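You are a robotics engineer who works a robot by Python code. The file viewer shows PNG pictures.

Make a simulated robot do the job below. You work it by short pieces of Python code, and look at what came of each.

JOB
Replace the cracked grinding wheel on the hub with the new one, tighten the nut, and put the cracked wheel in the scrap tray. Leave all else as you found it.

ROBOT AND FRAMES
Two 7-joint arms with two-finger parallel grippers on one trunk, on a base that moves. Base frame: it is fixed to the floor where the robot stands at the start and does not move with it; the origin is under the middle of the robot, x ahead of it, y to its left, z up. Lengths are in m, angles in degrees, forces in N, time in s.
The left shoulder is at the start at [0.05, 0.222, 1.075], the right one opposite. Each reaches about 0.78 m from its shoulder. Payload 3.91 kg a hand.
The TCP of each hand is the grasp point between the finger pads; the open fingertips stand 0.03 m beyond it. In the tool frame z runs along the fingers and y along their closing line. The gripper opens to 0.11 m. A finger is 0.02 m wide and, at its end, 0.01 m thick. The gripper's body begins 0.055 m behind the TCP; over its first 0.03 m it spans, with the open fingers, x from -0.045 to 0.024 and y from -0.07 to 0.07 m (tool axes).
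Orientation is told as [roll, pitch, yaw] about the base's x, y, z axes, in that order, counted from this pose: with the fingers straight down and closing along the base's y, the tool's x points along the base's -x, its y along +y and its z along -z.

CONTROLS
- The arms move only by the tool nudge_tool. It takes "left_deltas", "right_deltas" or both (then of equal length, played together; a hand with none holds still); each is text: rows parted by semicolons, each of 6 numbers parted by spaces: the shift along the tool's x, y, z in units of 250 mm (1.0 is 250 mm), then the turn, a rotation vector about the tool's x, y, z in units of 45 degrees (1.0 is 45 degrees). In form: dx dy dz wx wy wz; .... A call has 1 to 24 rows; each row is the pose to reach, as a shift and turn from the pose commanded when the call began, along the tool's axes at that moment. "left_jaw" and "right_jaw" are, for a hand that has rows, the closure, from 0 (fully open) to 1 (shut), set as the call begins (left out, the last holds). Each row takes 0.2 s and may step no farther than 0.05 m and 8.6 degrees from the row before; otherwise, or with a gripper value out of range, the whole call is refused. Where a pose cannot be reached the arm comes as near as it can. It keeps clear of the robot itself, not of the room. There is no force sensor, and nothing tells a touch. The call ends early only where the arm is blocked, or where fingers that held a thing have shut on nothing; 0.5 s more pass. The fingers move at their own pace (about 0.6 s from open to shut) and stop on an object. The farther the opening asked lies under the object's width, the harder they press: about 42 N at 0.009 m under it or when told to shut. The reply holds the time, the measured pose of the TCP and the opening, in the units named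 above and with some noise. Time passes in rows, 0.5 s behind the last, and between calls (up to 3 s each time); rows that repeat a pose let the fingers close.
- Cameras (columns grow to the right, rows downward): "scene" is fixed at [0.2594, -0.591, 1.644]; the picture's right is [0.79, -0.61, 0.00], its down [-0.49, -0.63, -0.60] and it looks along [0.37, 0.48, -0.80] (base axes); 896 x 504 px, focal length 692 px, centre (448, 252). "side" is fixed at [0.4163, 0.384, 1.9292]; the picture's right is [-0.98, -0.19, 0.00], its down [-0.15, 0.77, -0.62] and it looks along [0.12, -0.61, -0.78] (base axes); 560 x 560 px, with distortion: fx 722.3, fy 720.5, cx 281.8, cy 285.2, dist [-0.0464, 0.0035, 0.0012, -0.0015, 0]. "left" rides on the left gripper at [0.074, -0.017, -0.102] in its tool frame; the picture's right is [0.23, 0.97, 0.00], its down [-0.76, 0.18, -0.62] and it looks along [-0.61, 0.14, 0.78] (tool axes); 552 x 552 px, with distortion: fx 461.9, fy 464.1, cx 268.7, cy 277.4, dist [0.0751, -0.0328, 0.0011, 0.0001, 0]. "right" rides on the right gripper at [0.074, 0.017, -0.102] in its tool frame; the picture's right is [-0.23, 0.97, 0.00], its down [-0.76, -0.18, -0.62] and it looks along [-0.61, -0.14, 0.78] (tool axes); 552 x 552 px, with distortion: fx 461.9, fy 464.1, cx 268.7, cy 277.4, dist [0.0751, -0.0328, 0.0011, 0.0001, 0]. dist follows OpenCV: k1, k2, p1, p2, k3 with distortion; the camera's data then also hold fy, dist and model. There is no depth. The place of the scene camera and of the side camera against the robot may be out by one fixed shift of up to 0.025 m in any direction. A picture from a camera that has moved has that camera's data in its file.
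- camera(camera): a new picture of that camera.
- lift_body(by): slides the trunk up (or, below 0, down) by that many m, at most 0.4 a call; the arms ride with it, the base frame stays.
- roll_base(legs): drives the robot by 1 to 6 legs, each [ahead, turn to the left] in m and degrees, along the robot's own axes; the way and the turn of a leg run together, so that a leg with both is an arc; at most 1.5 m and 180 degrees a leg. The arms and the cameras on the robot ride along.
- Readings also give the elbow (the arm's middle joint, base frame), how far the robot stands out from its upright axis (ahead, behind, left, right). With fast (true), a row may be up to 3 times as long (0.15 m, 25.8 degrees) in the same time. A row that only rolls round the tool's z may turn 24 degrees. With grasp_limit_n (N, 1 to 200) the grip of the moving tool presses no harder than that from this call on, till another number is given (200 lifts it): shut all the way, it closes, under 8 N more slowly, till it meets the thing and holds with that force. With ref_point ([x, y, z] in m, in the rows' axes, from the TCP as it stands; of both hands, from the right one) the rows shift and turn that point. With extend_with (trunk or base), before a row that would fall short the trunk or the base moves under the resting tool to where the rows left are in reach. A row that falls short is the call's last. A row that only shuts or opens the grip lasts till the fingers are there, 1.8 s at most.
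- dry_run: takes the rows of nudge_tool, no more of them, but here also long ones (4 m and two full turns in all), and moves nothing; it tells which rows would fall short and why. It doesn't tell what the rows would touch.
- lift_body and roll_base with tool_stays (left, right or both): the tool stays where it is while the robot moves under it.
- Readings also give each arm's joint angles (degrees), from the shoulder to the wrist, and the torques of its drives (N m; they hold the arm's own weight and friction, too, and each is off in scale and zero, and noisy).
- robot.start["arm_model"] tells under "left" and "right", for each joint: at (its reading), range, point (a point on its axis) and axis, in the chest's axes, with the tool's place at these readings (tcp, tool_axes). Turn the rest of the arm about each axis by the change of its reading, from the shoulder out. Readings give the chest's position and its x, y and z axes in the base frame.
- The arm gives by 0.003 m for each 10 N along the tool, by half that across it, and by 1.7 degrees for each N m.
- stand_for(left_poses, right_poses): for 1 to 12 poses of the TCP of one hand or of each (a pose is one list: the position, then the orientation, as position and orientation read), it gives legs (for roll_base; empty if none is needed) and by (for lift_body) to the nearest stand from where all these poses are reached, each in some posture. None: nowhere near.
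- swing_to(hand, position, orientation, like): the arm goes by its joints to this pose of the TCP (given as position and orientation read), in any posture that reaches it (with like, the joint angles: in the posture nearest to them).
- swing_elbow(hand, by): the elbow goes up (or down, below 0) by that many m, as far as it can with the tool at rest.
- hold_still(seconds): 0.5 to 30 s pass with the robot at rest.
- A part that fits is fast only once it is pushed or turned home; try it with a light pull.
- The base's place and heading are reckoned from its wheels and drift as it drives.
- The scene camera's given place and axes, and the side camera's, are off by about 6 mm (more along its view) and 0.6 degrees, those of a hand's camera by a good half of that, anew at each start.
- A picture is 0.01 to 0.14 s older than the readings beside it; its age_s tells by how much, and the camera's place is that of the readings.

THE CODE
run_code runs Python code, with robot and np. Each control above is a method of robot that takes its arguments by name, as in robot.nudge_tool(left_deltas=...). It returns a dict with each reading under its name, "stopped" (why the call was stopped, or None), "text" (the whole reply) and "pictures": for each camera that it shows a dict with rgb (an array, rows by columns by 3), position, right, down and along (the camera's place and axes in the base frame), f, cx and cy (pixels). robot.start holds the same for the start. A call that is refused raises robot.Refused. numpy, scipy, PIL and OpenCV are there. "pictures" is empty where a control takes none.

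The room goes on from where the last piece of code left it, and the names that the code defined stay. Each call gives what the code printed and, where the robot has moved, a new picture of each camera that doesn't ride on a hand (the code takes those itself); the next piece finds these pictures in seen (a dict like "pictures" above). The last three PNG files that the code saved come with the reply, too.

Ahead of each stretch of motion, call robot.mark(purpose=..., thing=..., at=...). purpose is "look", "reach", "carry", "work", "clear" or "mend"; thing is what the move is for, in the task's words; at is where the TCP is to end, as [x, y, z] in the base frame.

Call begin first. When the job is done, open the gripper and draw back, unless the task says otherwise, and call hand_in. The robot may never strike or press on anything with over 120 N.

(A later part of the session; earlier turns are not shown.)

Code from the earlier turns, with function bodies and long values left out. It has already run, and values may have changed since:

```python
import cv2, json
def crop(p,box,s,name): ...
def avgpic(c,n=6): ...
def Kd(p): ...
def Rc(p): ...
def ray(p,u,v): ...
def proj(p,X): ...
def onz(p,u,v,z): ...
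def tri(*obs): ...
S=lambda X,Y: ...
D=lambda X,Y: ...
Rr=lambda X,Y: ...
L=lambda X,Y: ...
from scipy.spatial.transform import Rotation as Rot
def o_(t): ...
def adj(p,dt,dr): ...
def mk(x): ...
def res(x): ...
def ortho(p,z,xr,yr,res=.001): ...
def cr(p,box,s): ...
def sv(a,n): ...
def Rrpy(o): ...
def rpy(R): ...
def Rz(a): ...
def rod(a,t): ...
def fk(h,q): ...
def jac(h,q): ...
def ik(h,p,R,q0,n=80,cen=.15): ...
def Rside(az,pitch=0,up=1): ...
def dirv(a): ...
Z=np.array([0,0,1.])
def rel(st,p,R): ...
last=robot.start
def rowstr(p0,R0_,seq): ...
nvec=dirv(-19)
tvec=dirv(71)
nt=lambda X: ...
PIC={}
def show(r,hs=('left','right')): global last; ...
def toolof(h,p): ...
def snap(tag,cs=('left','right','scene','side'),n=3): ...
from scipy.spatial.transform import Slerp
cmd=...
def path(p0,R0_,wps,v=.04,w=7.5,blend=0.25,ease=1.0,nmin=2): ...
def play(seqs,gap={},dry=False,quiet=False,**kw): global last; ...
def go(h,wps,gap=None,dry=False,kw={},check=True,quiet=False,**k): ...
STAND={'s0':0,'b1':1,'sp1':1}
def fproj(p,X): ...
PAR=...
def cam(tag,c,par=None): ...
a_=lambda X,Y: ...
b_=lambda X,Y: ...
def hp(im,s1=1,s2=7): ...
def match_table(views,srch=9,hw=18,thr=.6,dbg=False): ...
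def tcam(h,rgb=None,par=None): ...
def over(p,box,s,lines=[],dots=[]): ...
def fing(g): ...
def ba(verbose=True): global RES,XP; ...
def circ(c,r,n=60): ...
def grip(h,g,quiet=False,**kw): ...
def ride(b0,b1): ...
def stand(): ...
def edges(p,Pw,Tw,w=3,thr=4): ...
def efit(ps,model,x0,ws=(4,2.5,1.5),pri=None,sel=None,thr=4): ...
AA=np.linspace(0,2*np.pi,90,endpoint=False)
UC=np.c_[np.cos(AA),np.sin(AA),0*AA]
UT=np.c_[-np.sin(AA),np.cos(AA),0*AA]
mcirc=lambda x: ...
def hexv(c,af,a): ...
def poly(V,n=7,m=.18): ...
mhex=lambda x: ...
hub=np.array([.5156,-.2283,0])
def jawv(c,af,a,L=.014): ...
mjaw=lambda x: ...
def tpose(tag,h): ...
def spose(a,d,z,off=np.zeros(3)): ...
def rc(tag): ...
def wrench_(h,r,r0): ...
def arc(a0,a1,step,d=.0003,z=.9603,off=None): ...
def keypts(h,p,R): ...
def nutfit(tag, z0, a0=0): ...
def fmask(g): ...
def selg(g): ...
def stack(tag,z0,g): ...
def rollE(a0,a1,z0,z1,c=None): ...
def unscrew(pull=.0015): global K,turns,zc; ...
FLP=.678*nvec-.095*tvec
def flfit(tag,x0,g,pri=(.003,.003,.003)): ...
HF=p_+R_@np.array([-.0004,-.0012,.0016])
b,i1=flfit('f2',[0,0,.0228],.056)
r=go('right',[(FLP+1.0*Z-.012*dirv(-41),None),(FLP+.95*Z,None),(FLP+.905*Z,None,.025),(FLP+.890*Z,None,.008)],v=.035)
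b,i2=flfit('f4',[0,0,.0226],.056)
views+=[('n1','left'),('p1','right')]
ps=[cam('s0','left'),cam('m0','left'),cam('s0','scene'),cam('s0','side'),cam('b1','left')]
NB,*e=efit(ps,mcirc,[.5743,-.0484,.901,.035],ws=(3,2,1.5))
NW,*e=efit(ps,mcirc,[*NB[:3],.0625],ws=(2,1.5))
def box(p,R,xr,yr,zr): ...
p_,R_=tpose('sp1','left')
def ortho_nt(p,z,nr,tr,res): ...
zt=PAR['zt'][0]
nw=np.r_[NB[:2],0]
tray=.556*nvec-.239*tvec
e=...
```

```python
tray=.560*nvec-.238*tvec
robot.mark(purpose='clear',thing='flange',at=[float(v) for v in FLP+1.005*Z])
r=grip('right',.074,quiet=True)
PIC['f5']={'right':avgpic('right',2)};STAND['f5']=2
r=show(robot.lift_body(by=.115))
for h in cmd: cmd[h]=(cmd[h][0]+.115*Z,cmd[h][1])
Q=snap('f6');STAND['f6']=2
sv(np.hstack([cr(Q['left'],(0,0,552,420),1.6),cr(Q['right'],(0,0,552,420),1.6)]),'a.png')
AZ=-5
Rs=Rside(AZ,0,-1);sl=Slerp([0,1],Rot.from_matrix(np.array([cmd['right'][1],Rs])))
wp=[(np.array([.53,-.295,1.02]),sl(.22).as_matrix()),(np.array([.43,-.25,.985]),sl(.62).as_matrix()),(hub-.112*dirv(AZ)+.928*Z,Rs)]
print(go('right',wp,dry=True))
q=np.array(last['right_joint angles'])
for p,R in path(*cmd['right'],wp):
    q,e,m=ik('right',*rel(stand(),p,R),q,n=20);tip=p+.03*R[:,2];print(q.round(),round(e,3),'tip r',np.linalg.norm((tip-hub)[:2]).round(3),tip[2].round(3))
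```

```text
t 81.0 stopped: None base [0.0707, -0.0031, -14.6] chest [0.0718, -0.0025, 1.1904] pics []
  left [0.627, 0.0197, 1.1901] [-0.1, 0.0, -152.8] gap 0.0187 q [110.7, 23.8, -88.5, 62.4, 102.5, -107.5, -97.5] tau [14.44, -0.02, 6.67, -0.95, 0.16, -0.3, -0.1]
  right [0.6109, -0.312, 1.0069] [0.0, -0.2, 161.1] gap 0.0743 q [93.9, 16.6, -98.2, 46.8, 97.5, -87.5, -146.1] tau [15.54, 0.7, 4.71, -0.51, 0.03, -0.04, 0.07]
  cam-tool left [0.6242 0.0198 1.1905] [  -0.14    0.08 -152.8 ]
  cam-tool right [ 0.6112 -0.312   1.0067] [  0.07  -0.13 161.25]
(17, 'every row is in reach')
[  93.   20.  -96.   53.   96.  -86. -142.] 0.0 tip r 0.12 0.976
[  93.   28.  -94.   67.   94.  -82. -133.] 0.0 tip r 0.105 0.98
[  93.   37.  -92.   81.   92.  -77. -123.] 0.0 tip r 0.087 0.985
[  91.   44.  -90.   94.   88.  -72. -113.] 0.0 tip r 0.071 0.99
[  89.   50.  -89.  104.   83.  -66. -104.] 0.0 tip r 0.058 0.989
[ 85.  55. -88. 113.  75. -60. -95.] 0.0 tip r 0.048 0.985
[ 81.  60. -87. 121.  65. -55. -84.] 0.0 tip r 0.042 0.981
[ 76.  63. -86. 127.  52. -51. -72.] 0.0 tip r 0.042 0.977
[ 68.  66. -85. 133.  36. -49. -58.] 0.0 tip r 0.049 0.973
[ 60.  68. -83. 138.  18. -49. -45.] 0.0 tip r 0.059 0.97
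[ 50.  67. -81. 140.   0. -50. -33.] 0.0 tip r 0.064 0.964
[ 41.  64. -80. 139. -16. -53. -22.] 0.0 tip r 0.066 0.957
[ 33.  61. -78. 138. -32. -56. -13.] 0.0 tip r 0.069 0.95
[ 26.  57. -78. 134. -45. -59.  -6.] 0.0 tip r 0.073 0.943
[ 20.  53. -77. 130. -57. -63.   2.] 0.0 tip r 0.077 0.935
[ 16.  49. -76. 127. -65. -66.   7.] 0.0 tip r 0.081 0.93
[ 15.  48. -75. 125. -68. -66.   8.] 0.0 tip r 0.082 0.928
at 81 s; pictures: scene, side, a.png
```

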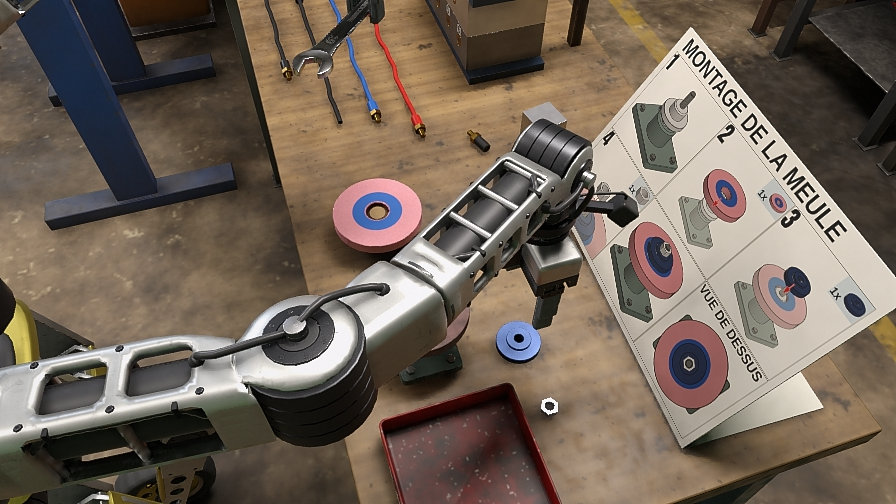

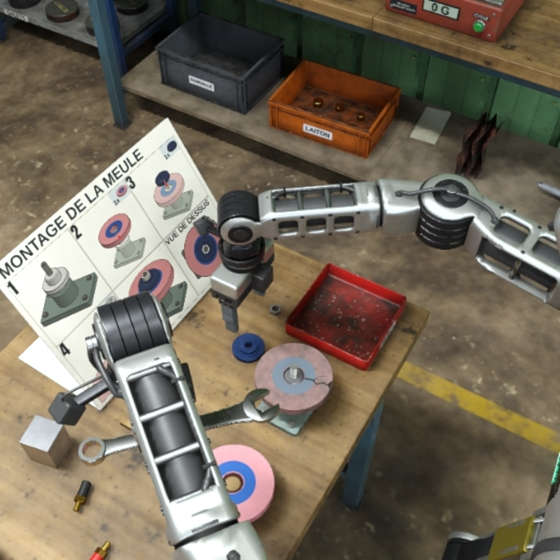

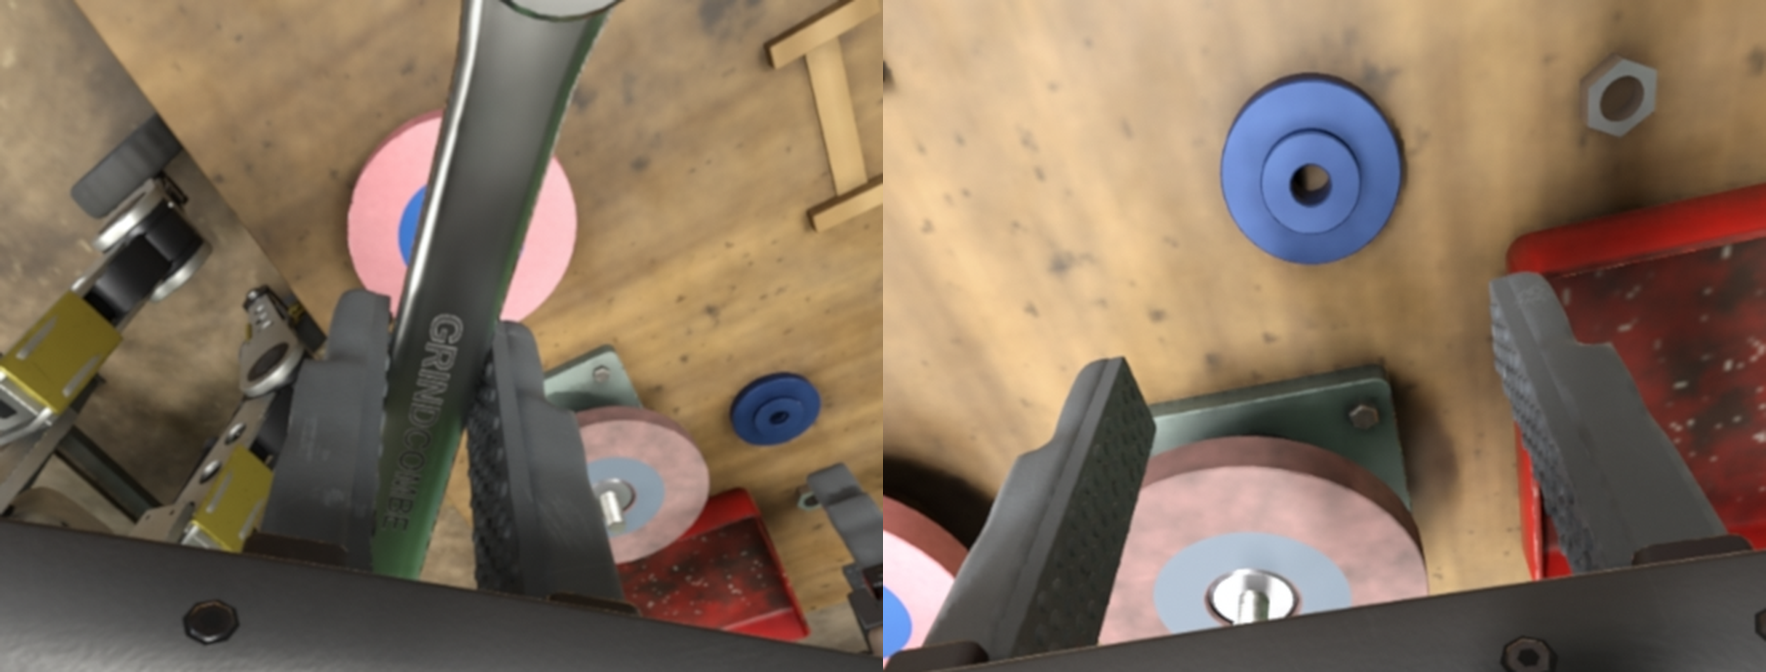

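```python
def gpts(g):
    G=[]
    for s_ in(1,-1):
        for x in(-.01,0,.01):
            for z in np.linspace(-.055,.03,35): G+=[[x,s_*g/2,z],[x,s_*(g/2+(.01 if z>.007 else .016)),z]]
    G+=[[x,y,z] for x in(-.024,0,.024) for y in np.linspace(-.055,.055,12) for z in(-.055,-.078,-.1)]
    G+=[[x,y,z] for x in(.06,.11) for y in(-.005,.045) for z in(-.085,-.13)]+[[-.045,y,z] for y in(-.018,.018) for z in(-.06,-.1)]
    G+=[[.05*np.cos(a),.05*np.sin(a),z] for a in np.arange(8)*np.pi/4 for z in(-.13,-.19)]
    return np.array(G)
def sdbox(N,T,Zz,nr,tr,zr):
    d=np.c_[np.maximum(nr[0]-N,N-nr[1]),np.maximum(tr[0]-T,T-tr[1]),np.maximum(zr[0]-Zz,Zz-zr[1])];return np.linalg.norm(np.maximum(d,0),axis=1)+np.minimum(d.max(1),0)
def sdcyl(X,c,r,zr):
    d=np.c_[np.linalg.norm((X-c)[:,:2],axis=1)-r,np.maximum(zr[0]-X[:,2],X[:,2]-zr[1])];return np.linalg.norm(np.maximum(d,0),axis=1)+np.minimum(d.max(1),0)
def obst(X):
    N,T,Zz=X@nvec,X@tvec,X[:,2];zr=(.858,.891)
    return {'table':sdbox(N,T,Zz,(.439,1.2),(-.338,1),(.82,.8586)).min(),'hubwheel':sdcyl(X,hub,.0625,(.92,.936)).min(),'stud':sdcyl(X,hub,.006,(.9,.9636)).min(),'arbor':sdcyl(X,hub,.016,(.9,.935)).min(),
    'ped':min(sdcyl(X,hub,.031,(.86,.92)).min(),sdbox(N,T,Zz,(.52,.604),(-.11,.014),(.858,.878)).min()),'new':sdcyl(X,nw,.0625,(.886,.902)).min(),
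    'tray':min(sdbox(N,T,Zz,a,b,zr).min() for a,b in[((.478,.482),(-.32,-.156)),((.638,.642),(-.32,-.156)),((.478,.642),(-.16,-.156)),((.478,.642),(-.32,-.316))])}
def clear(seq,G):
    o=[obst(p+G@R.T) for p,R in seq];return {k:round(float(min(a[k] for a in o)),4) for k in o[0]}
wp=[(np.array([.52,-.305,1.035]),sl(.24).as_matrix()),(np.array([.415,-.26,1.0]),sl(.62).as_matrix()),(hub-.117*dirv(AZ)+.945*Z,sl(.93).as_matrix()),(hub-.108*dirv(AZ)+.928*Z,Rs,.02)]
c=clear(path(*cmd['right'],wp),gpts(.04));print(c,go('right',wp,dry=True))
if min(c.values())>.012:
    robot.mark(purpose='reach',thing='cracked wheel',at=[float(v) for v in hub-.068*dirv(AZ)+.928*Z])
    r=go('right',wp,gap=.038)
    Q=snap('o1');STAND['o1']=2
    sv(over(cam('o1','right'),(0,0,552,430),2.2,[circ(hub+.936*Z,.0625),circ(hub+.92*Z,.0625)]),'a.png')
```

```text
{'table': 0.0328, 'hubwheel': 0.0196, 'stud': 0.0512, 'arbor': 0.062, 'ped': 0.0373, 'new': 0.1493, 'tray': 0.0668} (17, 'every row is in reach')
t 85.3 stopped: None base [0.0707, -0.0031, -14.6] chest [0.0717, -0.0024, 1.1902] pics []
  right [0.4091, -0.2209, 0.9307] [-90.0, -0.1, 85.0] gap 0.0385 q [33.6, 48.7, -95.0, 125.5, -62.5, -76.8, 13.6] tau [5.82, 4.59, 3.73, 5.83, -0.92, -0.08, 0.06]
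  cmd right [ 0.408  -0.2189  0.928 ] [-90.   0.  85.]
  cam-tool left [0.6252 0.0183 1.1909] [  -0.17    0.09 -152.74]
  cam-tool right [ 0.4094 -0.2218  0.93  ] [-90.12   0.01  85.13]
at 85 s; pictures: scene, side, a.png
```

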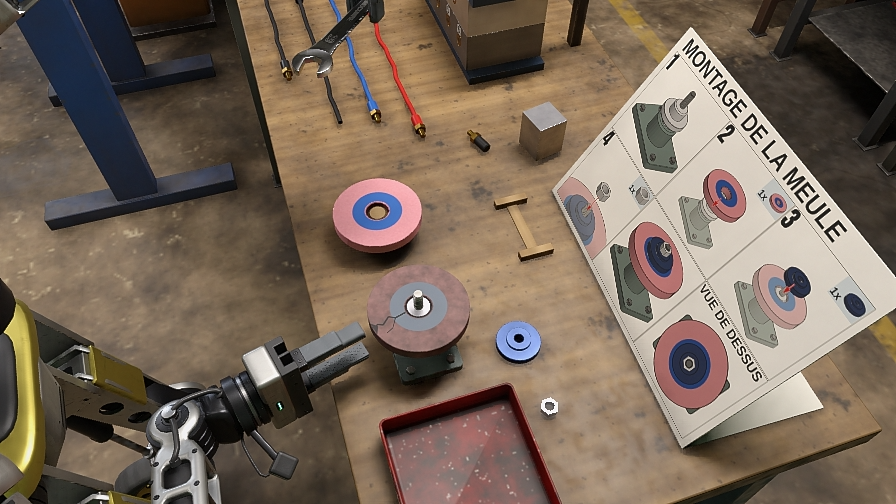

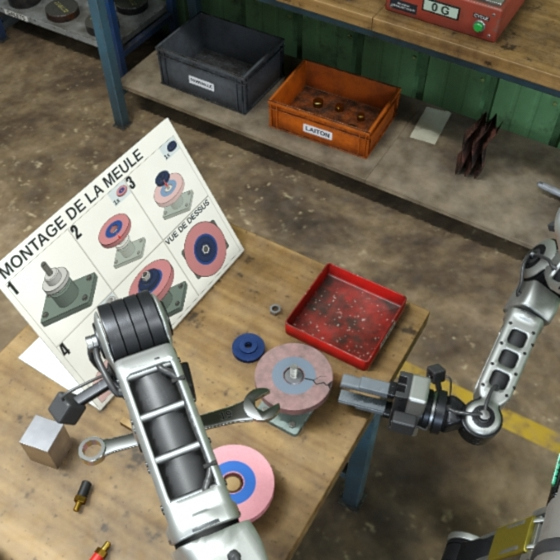

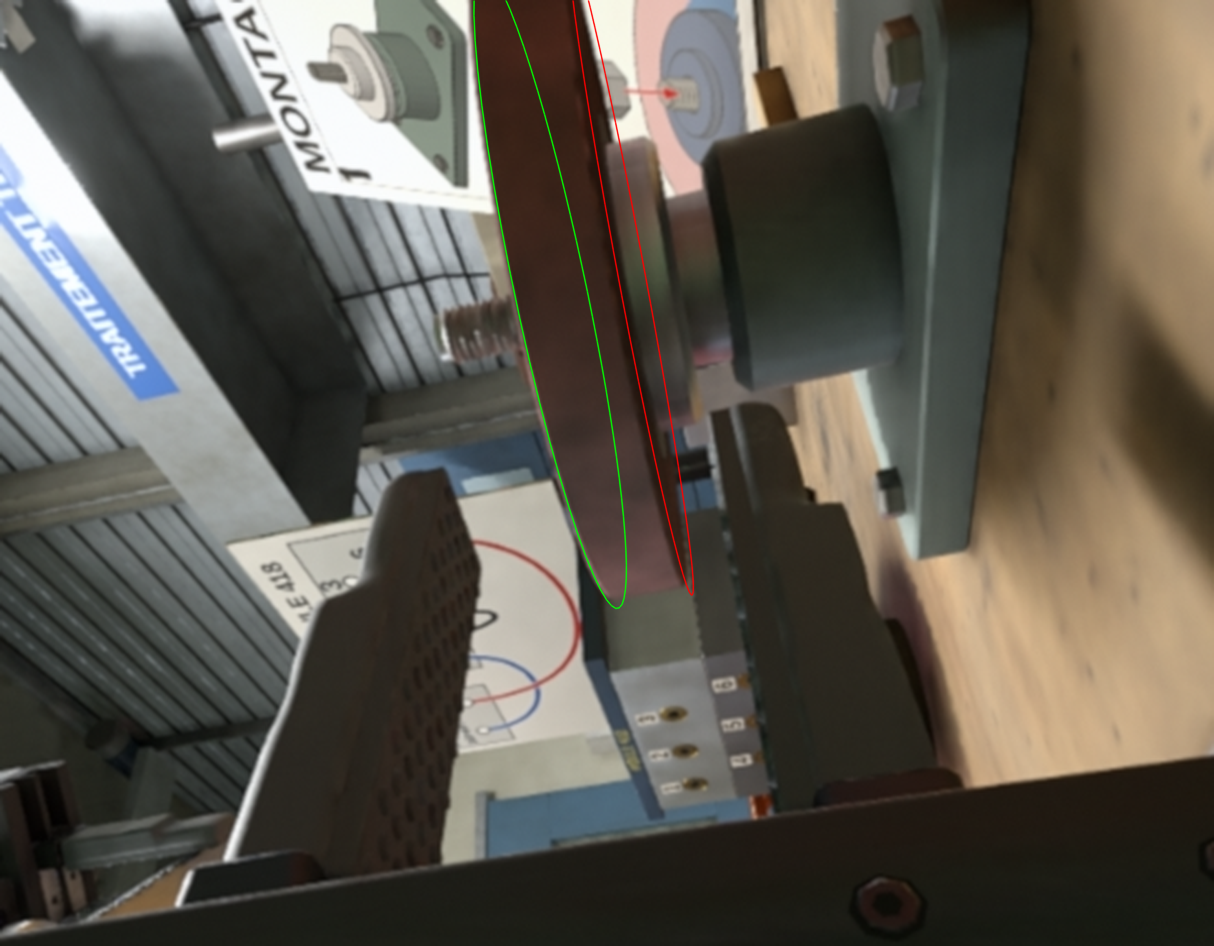

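```python
pt,Rt=tpose('o1','right');o,d=ray(cam('o1','right'),440/2.2,337/2.2);sT=hub+.9635*Z;e=(sT-o)-d*((sT-o)@d);print(pt,e)
cmd['right']=(pt+e*[1,1,.3],cmd['right'][1])
OG=hub-.068*dirv(AZ)+.928*Z
r=go('right',[(OG,None)],v=.014)
r=grip('right',0)
Q=snap('o2');STAND['o2']=2
if .013<r['right_finger_gap']<.019:
    robot.mark(purpose='carry',thing='cracked wheel',at=[float(v) for v in tray-.05*nvec+.91*Z])
    r=go('right',[(OG+.02*Z,None,.006),(OG+.06*Z,None,.014)])
    Q=snap('o3');STAND['o3']=2
    sv(np.hstack([cr(PIC[t]['right'],(0,0,552,430),1.6) for t in('o2','o3')]),'a.png')
```

```text
[ 0.4094 -0.2218  0.93  ] [-0.0004  0.0016 -0.0001]
t 86.6 stopped: None base [0.0707, -0.0031, -14.6] chest [0.0717, -0.0024, 1.1902] pics []
  right [0.4474, -0.2253, 0.9287] [-90.0, -0.1, 85.0] gap 0.0385 q [36.5, 46.3, -91.8, 120.4, -58.1, -72.7, 14.4] tau [6.56, 3.3, 4.02, 5.73, -0.88, -0.08, 0.02]
  cmd right [ 0.4479 -0.2224  0.928 ] [-90.   0.  85.]
t 87.2 stopped: None base [0.0707, -0.0031, -14.6] chest [0.0716, -0.0024, 1.1903] pics []
  right [0.4473, -0.2252, 0.9291] [-90.0, -0.1, 85.0] gap 0.0158 q [36.5, 46.3, -91.8, 120.4, -58.1, -72.6, 14.4] tau [5.97, 4.18, 3.81, 5.65, -0.67, -0.04, 0.02]
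  cmd right [ 0.4479 -0.2224  0.928 ] [-90.   0.  85.]
  cam-tool left [0.625  0.0183 1.191 ] [  -0.16    0.1  -152.74]
  cam-tool right [ 0.4469 -0.2248  0.9296] [-90.15  -0.02  85.07]
t 89.4 stopped: None base [0.0707, -0.0031, -14.6] chest [0.0719, -0.0025, 1.1907] pics []
  right [0.4482, -0.2216, 0.9892] [-90.0, 0.0, 85.0] gap 0.0157 q [41.2, 48.4, -89.1, 130.4, -49.5, -74.7, 5.7] tau [8.44, 3.37, 5.86, 6.96, -2.03, -0.1, -0.02]
  cmd right [ 0.4479 -0.2224  0.988 ] [-90.   0.  85.]
  cam-tool left [0.6254 0.0182 1.1908] [  -0.18    0.08 -152.74]
  cam-tool right [ 0.4473 -0.2222  0.9881] [-90.07  -0.01  84.98]
at 89 s; pictures: scene, side, a.png
```

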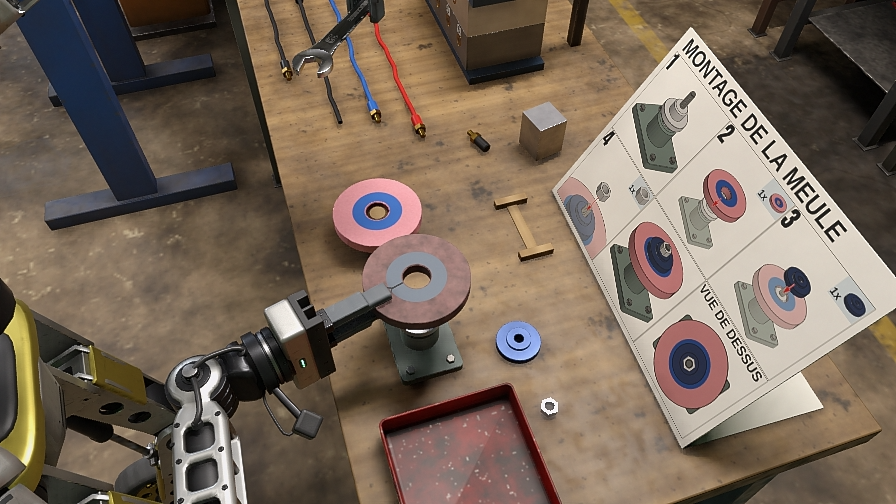

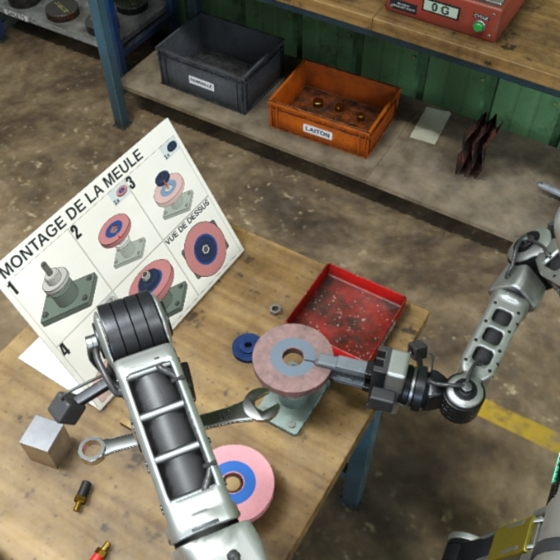

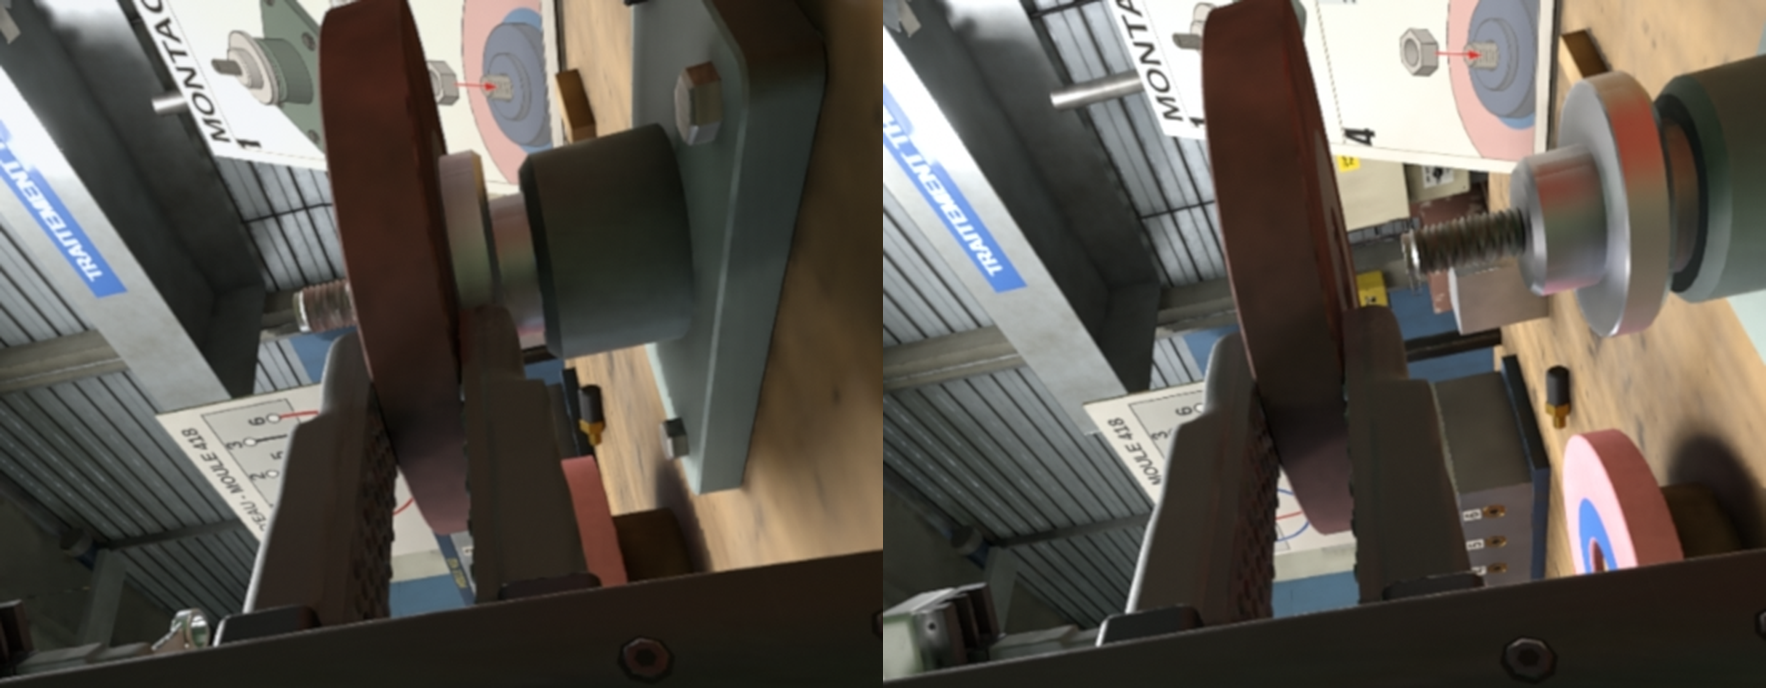

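```python
W,*e=efit([cam('o3','scene'),cam('o3','side')],lambda x:(x[:3]+.0349*UC,UT),hub+.996*Z,ws=(3,2,1.5));print(W,e,cmd['right'][1].T@(W-cmd['right'][0]))
print('floor',tri((cam('m0','right'),*fproj(cam('m0','right'),(.66-357*.0004)*nvec+(-.12-336*.0004)*tvec+.891*Z)[0]),(cam('m0','side'),*fproj(cam('m0','side'),(.66-338*.0004)*nvec+(-.12-283*.0004)*tvec+.891*Z)[0])))
TA=-64;u=dirv(TA);ZF=.8615
WP=np.array([[.0625*np.cos(a),y,.068+.0625*np.sin(a)] for a in AA for y in(-.008,.008)])
def tp(pt_tool,uu,h,pitch):
    R=Rside(TA,pitch,-1);return tray+uu*u+(ZF+h)*Z-R@np.array(pt_tool),R
far=[0,.008,.1305]
sl=Slerp([0,1],Rot.from_matrix(np.array([cmd['right'][1],Rside(TA,21,-1)])))
wp1=[(cmd['right'][0]+[-.012,-.07,.004],sl(.3).as_matrix()),tp(far,.068,.055,21),(*tp(far,.072,.012,21),.018),(*tp(far,.072,.0005,21),.007)]
s1=path(*cmd['right'],wp1,v=.03,w=6.5);print(len(s1),clear(s1,gpts(.016)),clear(s1,WP),play({'right':s1},dry=True))
g=.04;tip=[0,g/2,.03];p,R=s1[-1];T0=p+R@tip;print((T0-tray)@u,T0[2]-ZF,clear(s1[-1:],gpts(g)))
wp2=[tp(tip,-.036,.019,31),tp(tip,-.049,.0125,42),tp(tip,-.058,.019,42),(*tp(tip,-.10,.075,32),.03)]
s2=path(p,R,wp2,v=.01,w=5);print(len(s2),clear(s2,gpts(g)),play({'right':s1+s2},dry=True))
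```

```text
[ 0.5168 -0.2258  0.9941] [0.1, 178] [-0.0026 -0.0061  0.069 ]
floor (array([ 0.4205, -0.4128,  0.8619]), [0.0001, 0.0001])
16 {'table': 0.026, 'hubwheel': 0.0283, 'stud': 0.0332, 'arbor': 0.0417, 'ped': 0.0388, 'new': 0.1519, 'tray': 0.0021} {'table': 0.0034, 'hubwheel': 0.0333, 'stud': 0.0163, 'arbor': 0.044, 'ped': 0.0575, 'new': 0.106, 'tray': 0.0038} every row is in reach
-0.026125248257512498 0.025313013811336327 {'table': 0.0189, 'hubwheel': 0.0292, 'stud': 0.0848, 'arbor': 0.0757, 'ped': 0.0388, 'new': 0.1783, 'tray': 0.0021}
10 {'table': 0.0089, 'hubwheel': 0.0292, 'stud': 0.0847, 'arbor': 0.0757, 'ped': 0.039, 'new': 0.1794, 'tray': 0.0033} every row is in reach
at 89 s; pictures: scene, side
```

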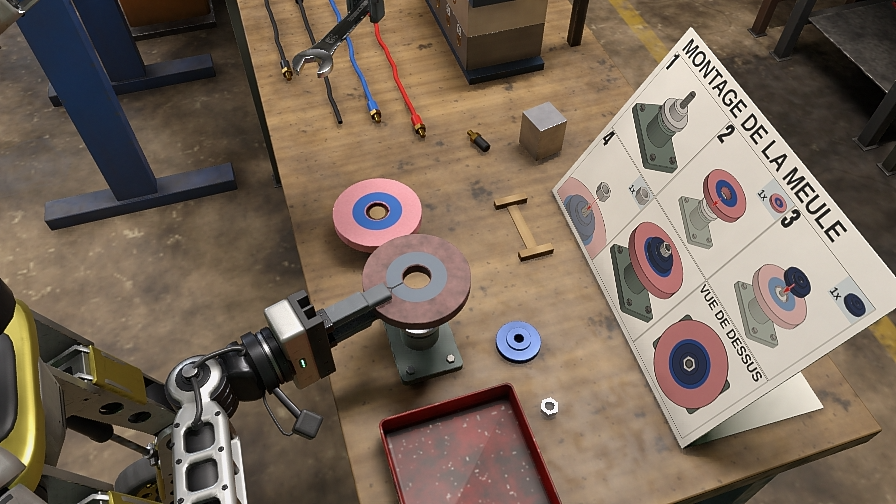

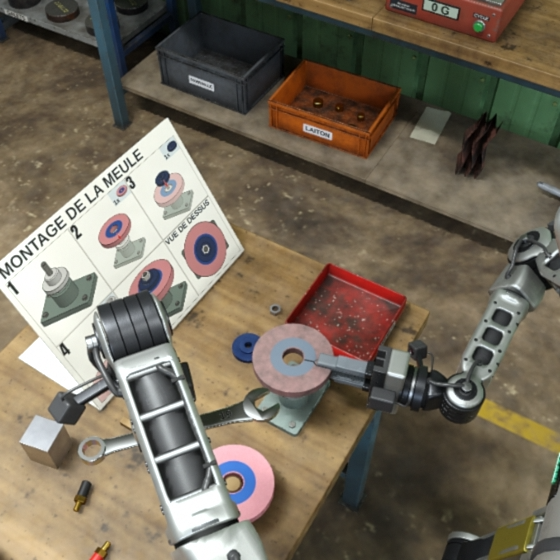

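```python
WP2=WP+[-.0026,.002,.001];far=[-.002,.0105,.1315]
sl=Slerp([0,1],Rot.from_matrix(np.array([cmd['right'][1],Rside(TA,26,-1)])))
wp1=[(cmd['right'][0]+[-.012,-.07,.005],sl(.3).as_matrix()),tp(far,.062,.05,26),(*tp(far,.066,.012,26),.018),(*tp(far,.066,.0005,26),.007)]
s1=path(*cmd['right'],wp1,v=.03,w=6.5);c1,c2=clear(s1,gpts(.016)),clear(s1,WP2);print(len(s1),c1,c2)
if c1['tray']>.005 and c2['tray']>.004 and 'every' in play({'right':s1},dry=True):
    r=play({'right':s1})
    Q=snap('t1');STAND['t1']=2
    sv(np.hstack([cr(Q['right'],(0,0,552,430),1.5),cr(Q['side'],(275,250,425,379),5)]),'a.png')
```

```text
16 {'table': 0.0412, 'hubwheel': 0.0284, 'stud': 0.0332, 'arbor': 0.0418, 'ped': 0.0478, 'new': 0.1518, 'tray': 0.0139} {'table': 0.0039, 'hubwheel': 0.0313, 'stud': 0.0146, 'arbor': 0.042, 'ped': 0.0552, 'new': 0.1025, 'tray': 0.0061}
t 92.9 stopped: None base [0.0707, -0.0031, -14.6] chest [0.0718, -0.0026, 1.1903] pics []
  right [0.4277, -0.3668, 0.9291] [-63.9, 0.0, 26.1] gap 0.0157 q [12.5, 21.5, -36.0, 117.0, -40.2, -103.1, -18.6] tau [8.0, 1.76, 3.06, 7.81, -1.88, 0.53, 0.0]
  cmd right [ 0.4293 -0.3655  0.9291] [-64.   0.  26.]
  cam-tool left [0.6254 0.0182 1.1906] [  -0.2     0.07 -152.72]
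  cam-tool right [ 0.4288 -0.3679  0.9278] [-64.05  -0.09  26.3 ]
at 93 s; pictures: scene, side, a.png
```

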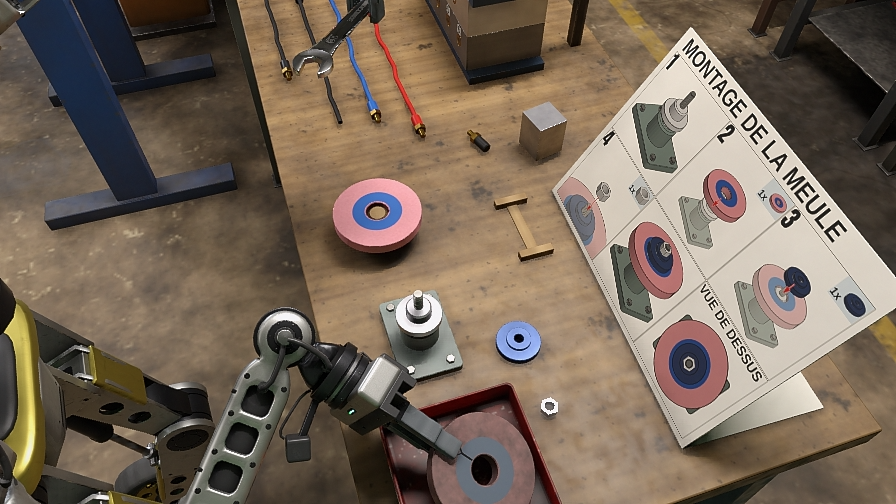

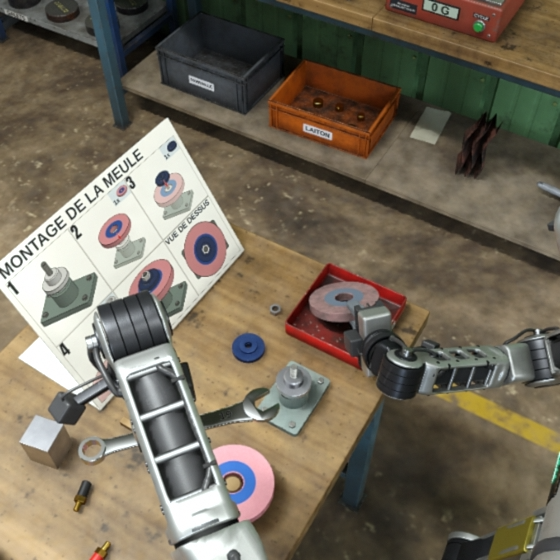

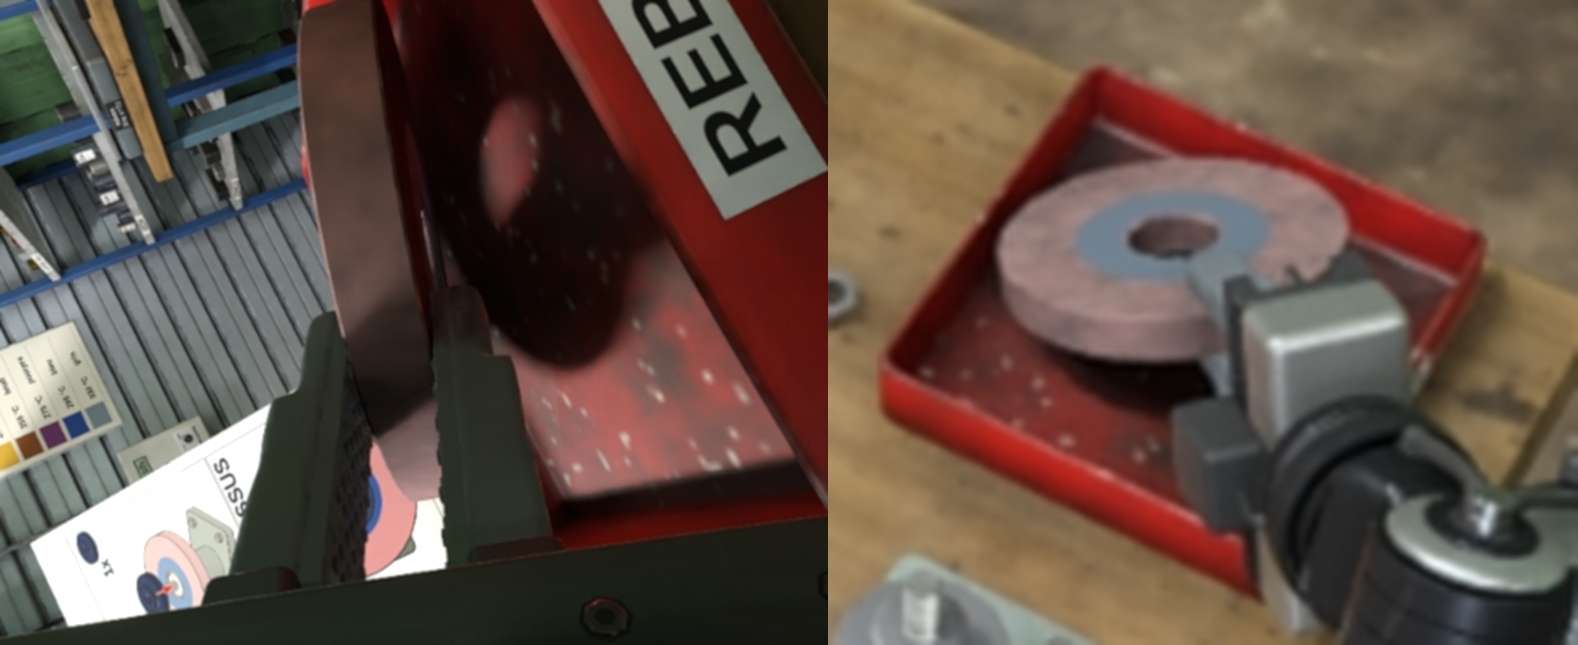

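```python
g=.038;tip=[0,g/2,.03];p,R=cmd['right'];T0=p+R@tip;print((T0-tray)@u,T0[2]-ZF)
wp2=[tp(tip,-.042,.021,34),tp(tip,-.056,.015,42),tp(tip,-.066,.023,42),(*tp(tip,-.095,.065,34),.025)]
s2=[cmd['right']]+path(p,R,wp2,v=.009,w=4.5);c1=clear(s2,gpts(g));t=play({'right':s2},dry=True);print(len(s2),c1,t)
if c1['tray']>.003 and 'every' in t:
    robot.mark(purpose='clear',thing='cracked wheel',at=[float(v) for v in s2[-1][0]])
    r=play({'right':s2},{'right':g})
    Q=snap('t2');STAND['t2']=2
    sv(np.hstack([cr(Q['right'],(0,0,552,430),1.5),cr(Q['side'],(275,250,425,379),5)]),'a.png')
```

```text
-0.028953750447072598 0.03735492200554846
11 {'table': 0.0115, 'hubwheel': 0.0288, 'stud': 0.0848, 'arbor': 0.0751, 'ped': 0.0466, 'new': 0.1907, 'tray': 0.0022} every row is in reach
at 93 s; pictures: scene, side
```

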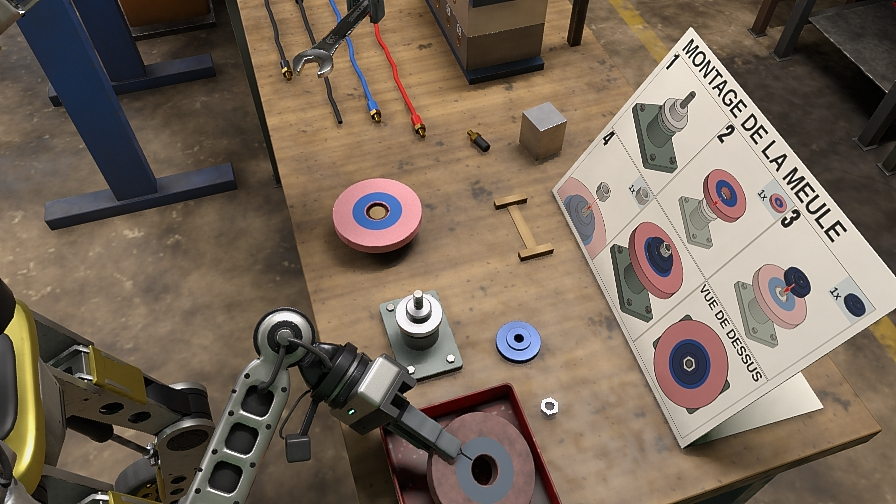

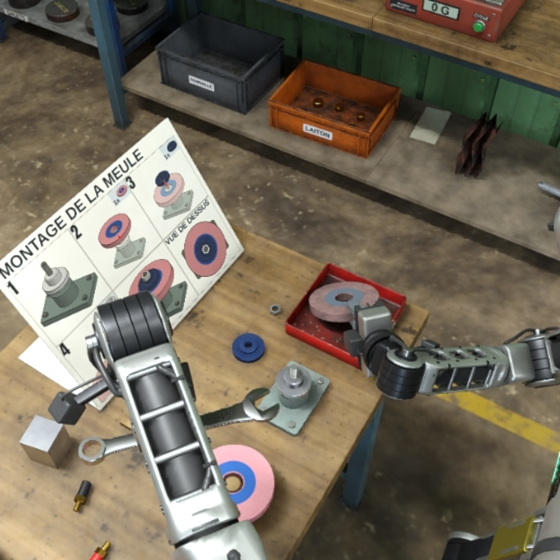

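```python
wp2=[tp(tip,-.042,.022,35),tp(tip,-.057,.016,45),tp(tip,-.067,.026,45),(*tp(tip,-.092,.068,37),.025)]
s2=[cmd['right']]+path(p,R,wp2,v=.009,w=4.5);c1=clear(s2,gpts(g));t=play({'right':s2},dry=True);print(len(s2),c1,t)
if c1['tray']>.004 and 'every' in t:
    robot.mark(purpose='clear',thing='cracked wheel',at=[float(v) for v in s2[-1][0]])
    r=play({'right':s2},{'right':g})
    Q=snap('t2');STAND['t2']=2
    sv(np.hstack([cr(Q['right'],(0,0,552,430),1.5),cr(Q['side'],(275,250,425,379),5)]),'a.png')
```

```text
11 {'table': 0.0127, 'hubwheel': 0.0296, 'stud': 0.0847, 'arbor': 0.0759, 'ped': 0.0473, 'new': 0.1907, 'tray': 0.0041} every row is in reach
t 95.7 stopped: None base [0.0707, -0.0031, -14.6] chest [0.0716, -0.0024, 1.1899] pics []
  right [0.4046, -0.3138, 0.9644] [-53.0, 0.0, 26.1] gap 0.0377 q [10.4, 5.2, -30.4, 126.3, -46.3, -112.1, -36.5] tau [6.47, -1.64, 1.32, 5.42, -0.65, 0.53, 0.05]
  cmd right [ 0.4062 -0.3134  0.9627] [-53.   0.  26.]
  cam-tool left [0.6252 0.0184 1.1907] [  -0.17    0.09 -152.74]
  cam-tool right [ 0.4052 -0.3145  0.9621] [-53.08  -0.04  26.13]
at 96 s; pictures: scene, side, a.png
```

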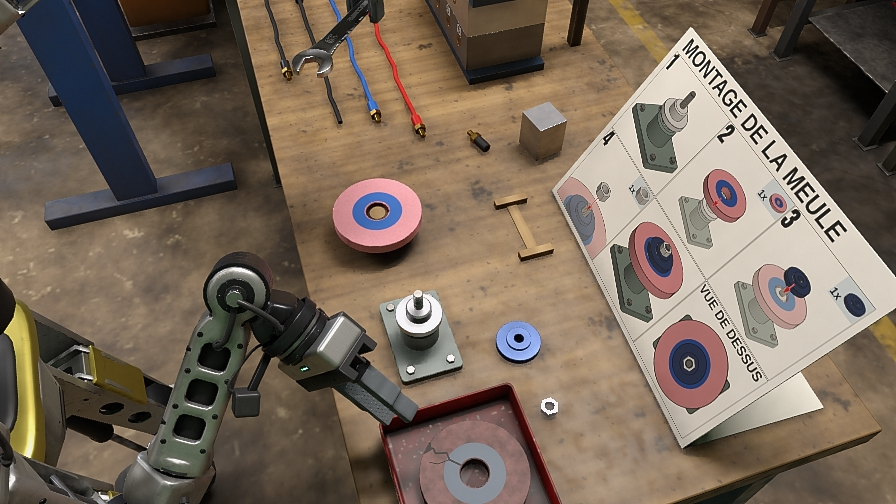

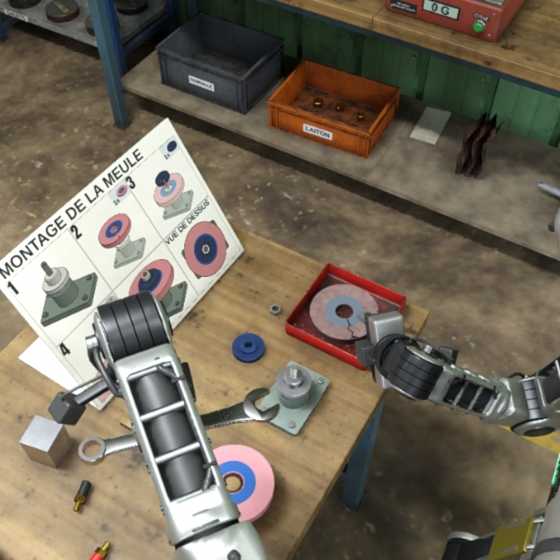

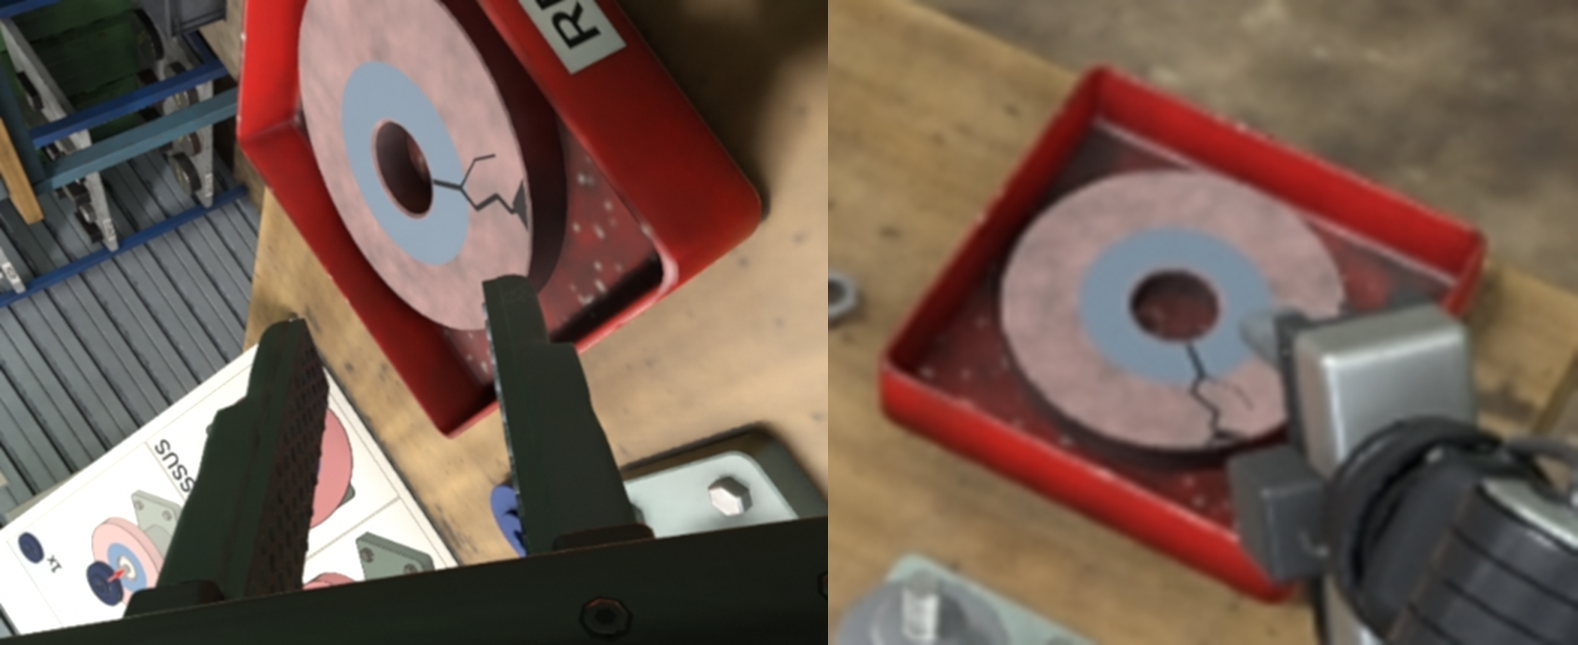

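```python
Rn=Rside(-19,0,-1);sl=Slerp([0,1],Rot.from_matrix(np.array([cmd['right'][1],Rn])))
wp=[(.458*nvec-.02*tvec+.955*Z,sl(.75).as_matrix()),(nw-.108*nvec-.03*tvec+.915*Z,Rn),(nw-.103*nvec+.896*Z,Rn,.018)]
s1=path(*cmd['right'],wp);c1=clear(s1,gpts(.029));t=play({'right':s1},dry=True);print(len(s1),c1,t)
if c1['table']>.005 and c1['new']>.007 and 'every' in t:
    robot.mark(purpose='reach',thing='new wheel',at=[float(v) for v in nw-.069*nvec+.894*Z])
    r=play({'right':s1},{'right':.029})
    Q=snap('k1');STAND['k1']=2;print(tpose('k1','right')[0])
    sv(over(cam('k1','right'),(0,0,552,430),2.2,[circ(nw+.902*Z,.0625),circ(nw+.886*Z,.0625),[.4405*nvec+a*tvec+.8584*Z for a in np.linspace(.05,.4,20)]]),'a.png')
```

```text
14 {'table': 0.0069, 'hubwheel': 0.0083, 'stud': 0.057, 'arbor': 0.0548, 'ped': 0.0425, 'new': 0.0114, 'tray': 0.0334} every row is in reach
t 98.8 stopped: None base [0.0707, -0.0031, -14.6] chest [0.0717, -0.0024, 1.1903] pics []
  right [0.4766, -0.0172, 0.8959] [-89.9, -0.3, 71.1] gap 0.0287 q [19.2, -4.4, -80.6, 83.0, -71.6, -84.6, -0.3] tau [5.25, -8.87, 2.21, 6.42, -0.93, 0.13, 0.03]
  cmd right [ 0.4767 -0.0151  0.896 ] [-90.   0.  71.]
  cam-tool left [0.6252 0.0183 1.1909] [  -0.17    0.09 -152.74]
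  cam-tool right [ 0.4751 -0.016   0.8948] [-89.85  -0.12  71.12]
[ 0.4751 -0.016   0.8948]
at 99 s; pictures: scene, side, a.png
```

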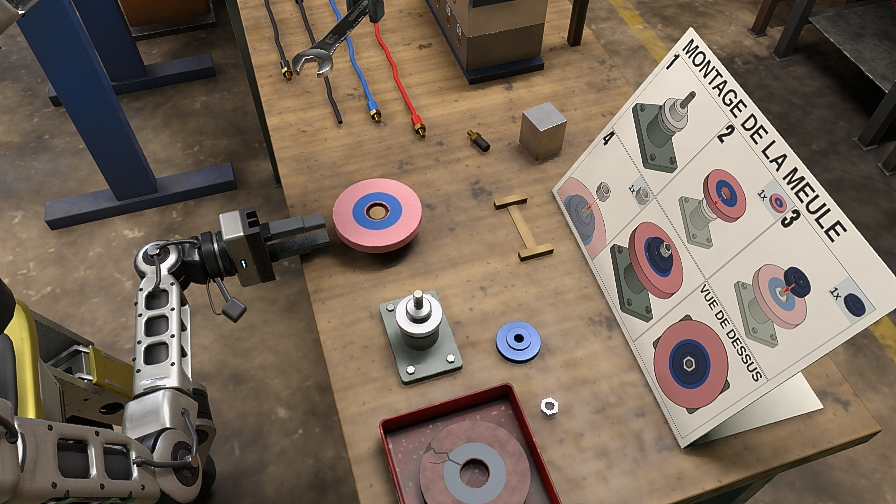

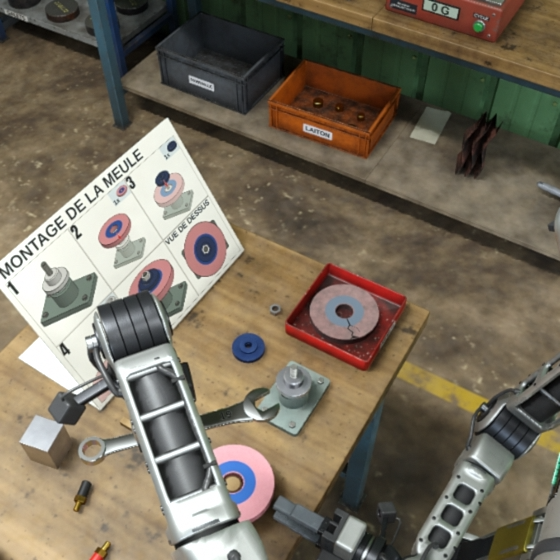

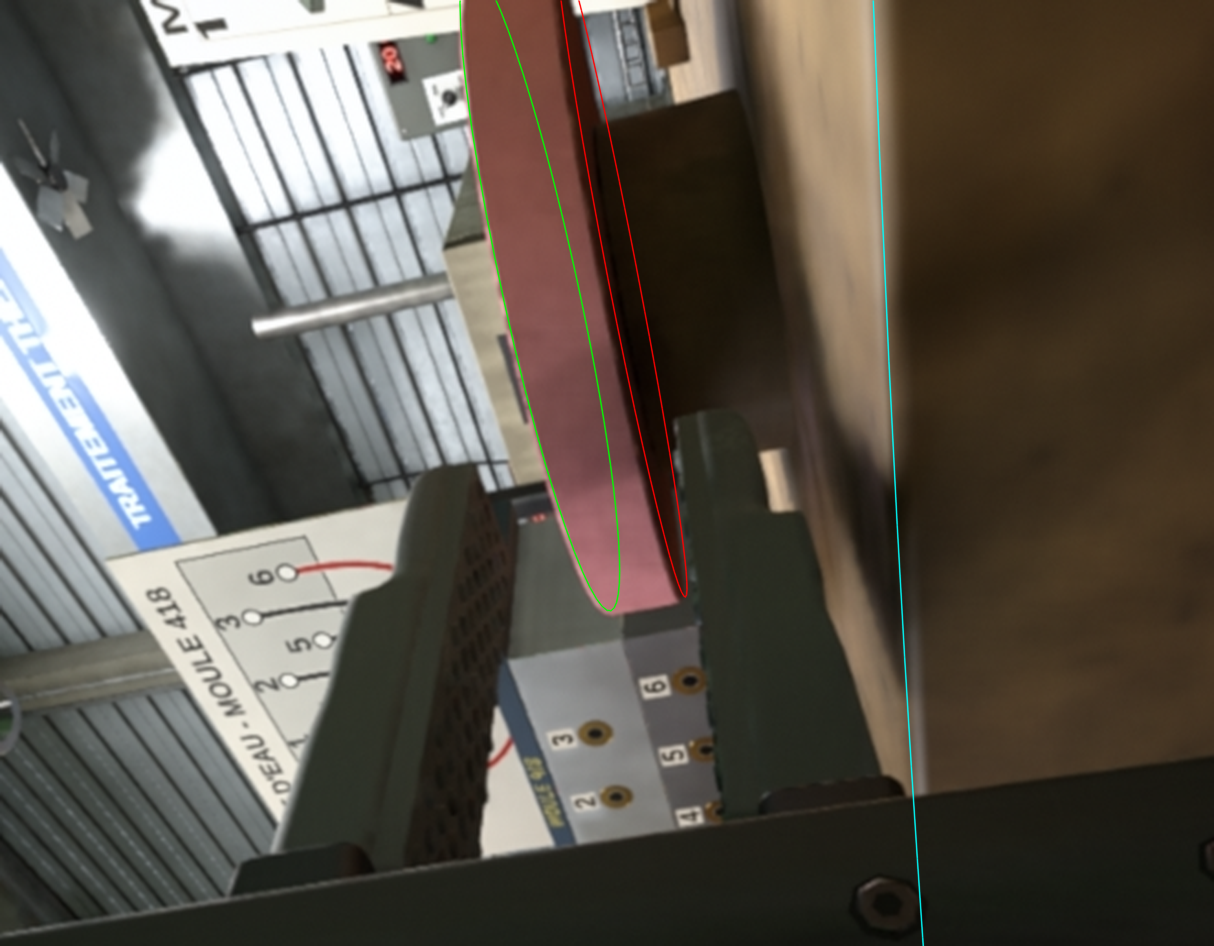

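```python
ck=cam('k1','right');o,d=ray(ck,690/2.2,102/2.2);d2=d[:2]/np.linalg.norm(d[:2]);v=(nw-o)[:2];rs=abs(v[0]*d2[1]-v[1]*d2[0]);print('stand r',rs)
print('edge',nt(onz(ck,897/2.2,100/2.2,.8584)),nt(onz(ck,926/2.2,770/2.2,.8584)))
cmd['right']=(np.array([.4754,-.0162,.8947]),Rn)
rg=max(.0705,rs+.033);NG=nw-rg*nvec+.8943*Z;print(rg)
if rg<.077:
    r=go('right',[(NG,None)],v=.011)
    r=grip('right',0)
    Q=snap('k2');STAND['k2']=2
    sv(np.hstack([cr(Q['right'],(0,0,552,430),1.5),cr(Q['scene'],(230,160,430,289),5)]),'a.png')
```

```text
stand r 0.032610334112168814
edge [0.434 0.082 0.858] [0.433 0.152 0.858]
0.0705
t 100.3 stopped: None base [0.0707, -0.0031, -14.6] chest [0.0716, -0.0024, 1.1903] pics []
  right [0.5081, -0.025, 0.8961] [-89.8, -0.3, 71.1] gap 0.0287 q [22.3, -5.3, -77.6, 79.1, -69.2, -80.8, 1.0] tau [6.44, -8.84, 2.2, 6.98, -1.0, 0.09, 0.01]
  cmd right [ 0.5075 -0.0257  0.8943] [-90.   0.  71.]
t 100.9 stopped: None base [0.0707, -0.0031, -14.6] chest [0.0716, -0.0024, 1.1903] pics []
  right [0.5081, -0.0249, 0.8962] [-90.2, -0.1, 71.0] gap 0.0156 q [22.4, -5.3, -77.8, 78.8, -69.6, -80.9, 1.2] tau [6.33, -8.91, 2.47, 7.13, -1.1, 0.08, -0.04]
  cmd right [ 0.5075 -0.0257  0.8943] [-90.   0.  71.]
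  cam-tool left [0.6251 0.0183 1.191 ] [  -0.17    0.1  -152.74]
  cam-tool right [ 0.5104 -0.0252  0.8952] [-90.18  -0.03  71.18]
at 101 s; pictures: scene, side, a.png
```

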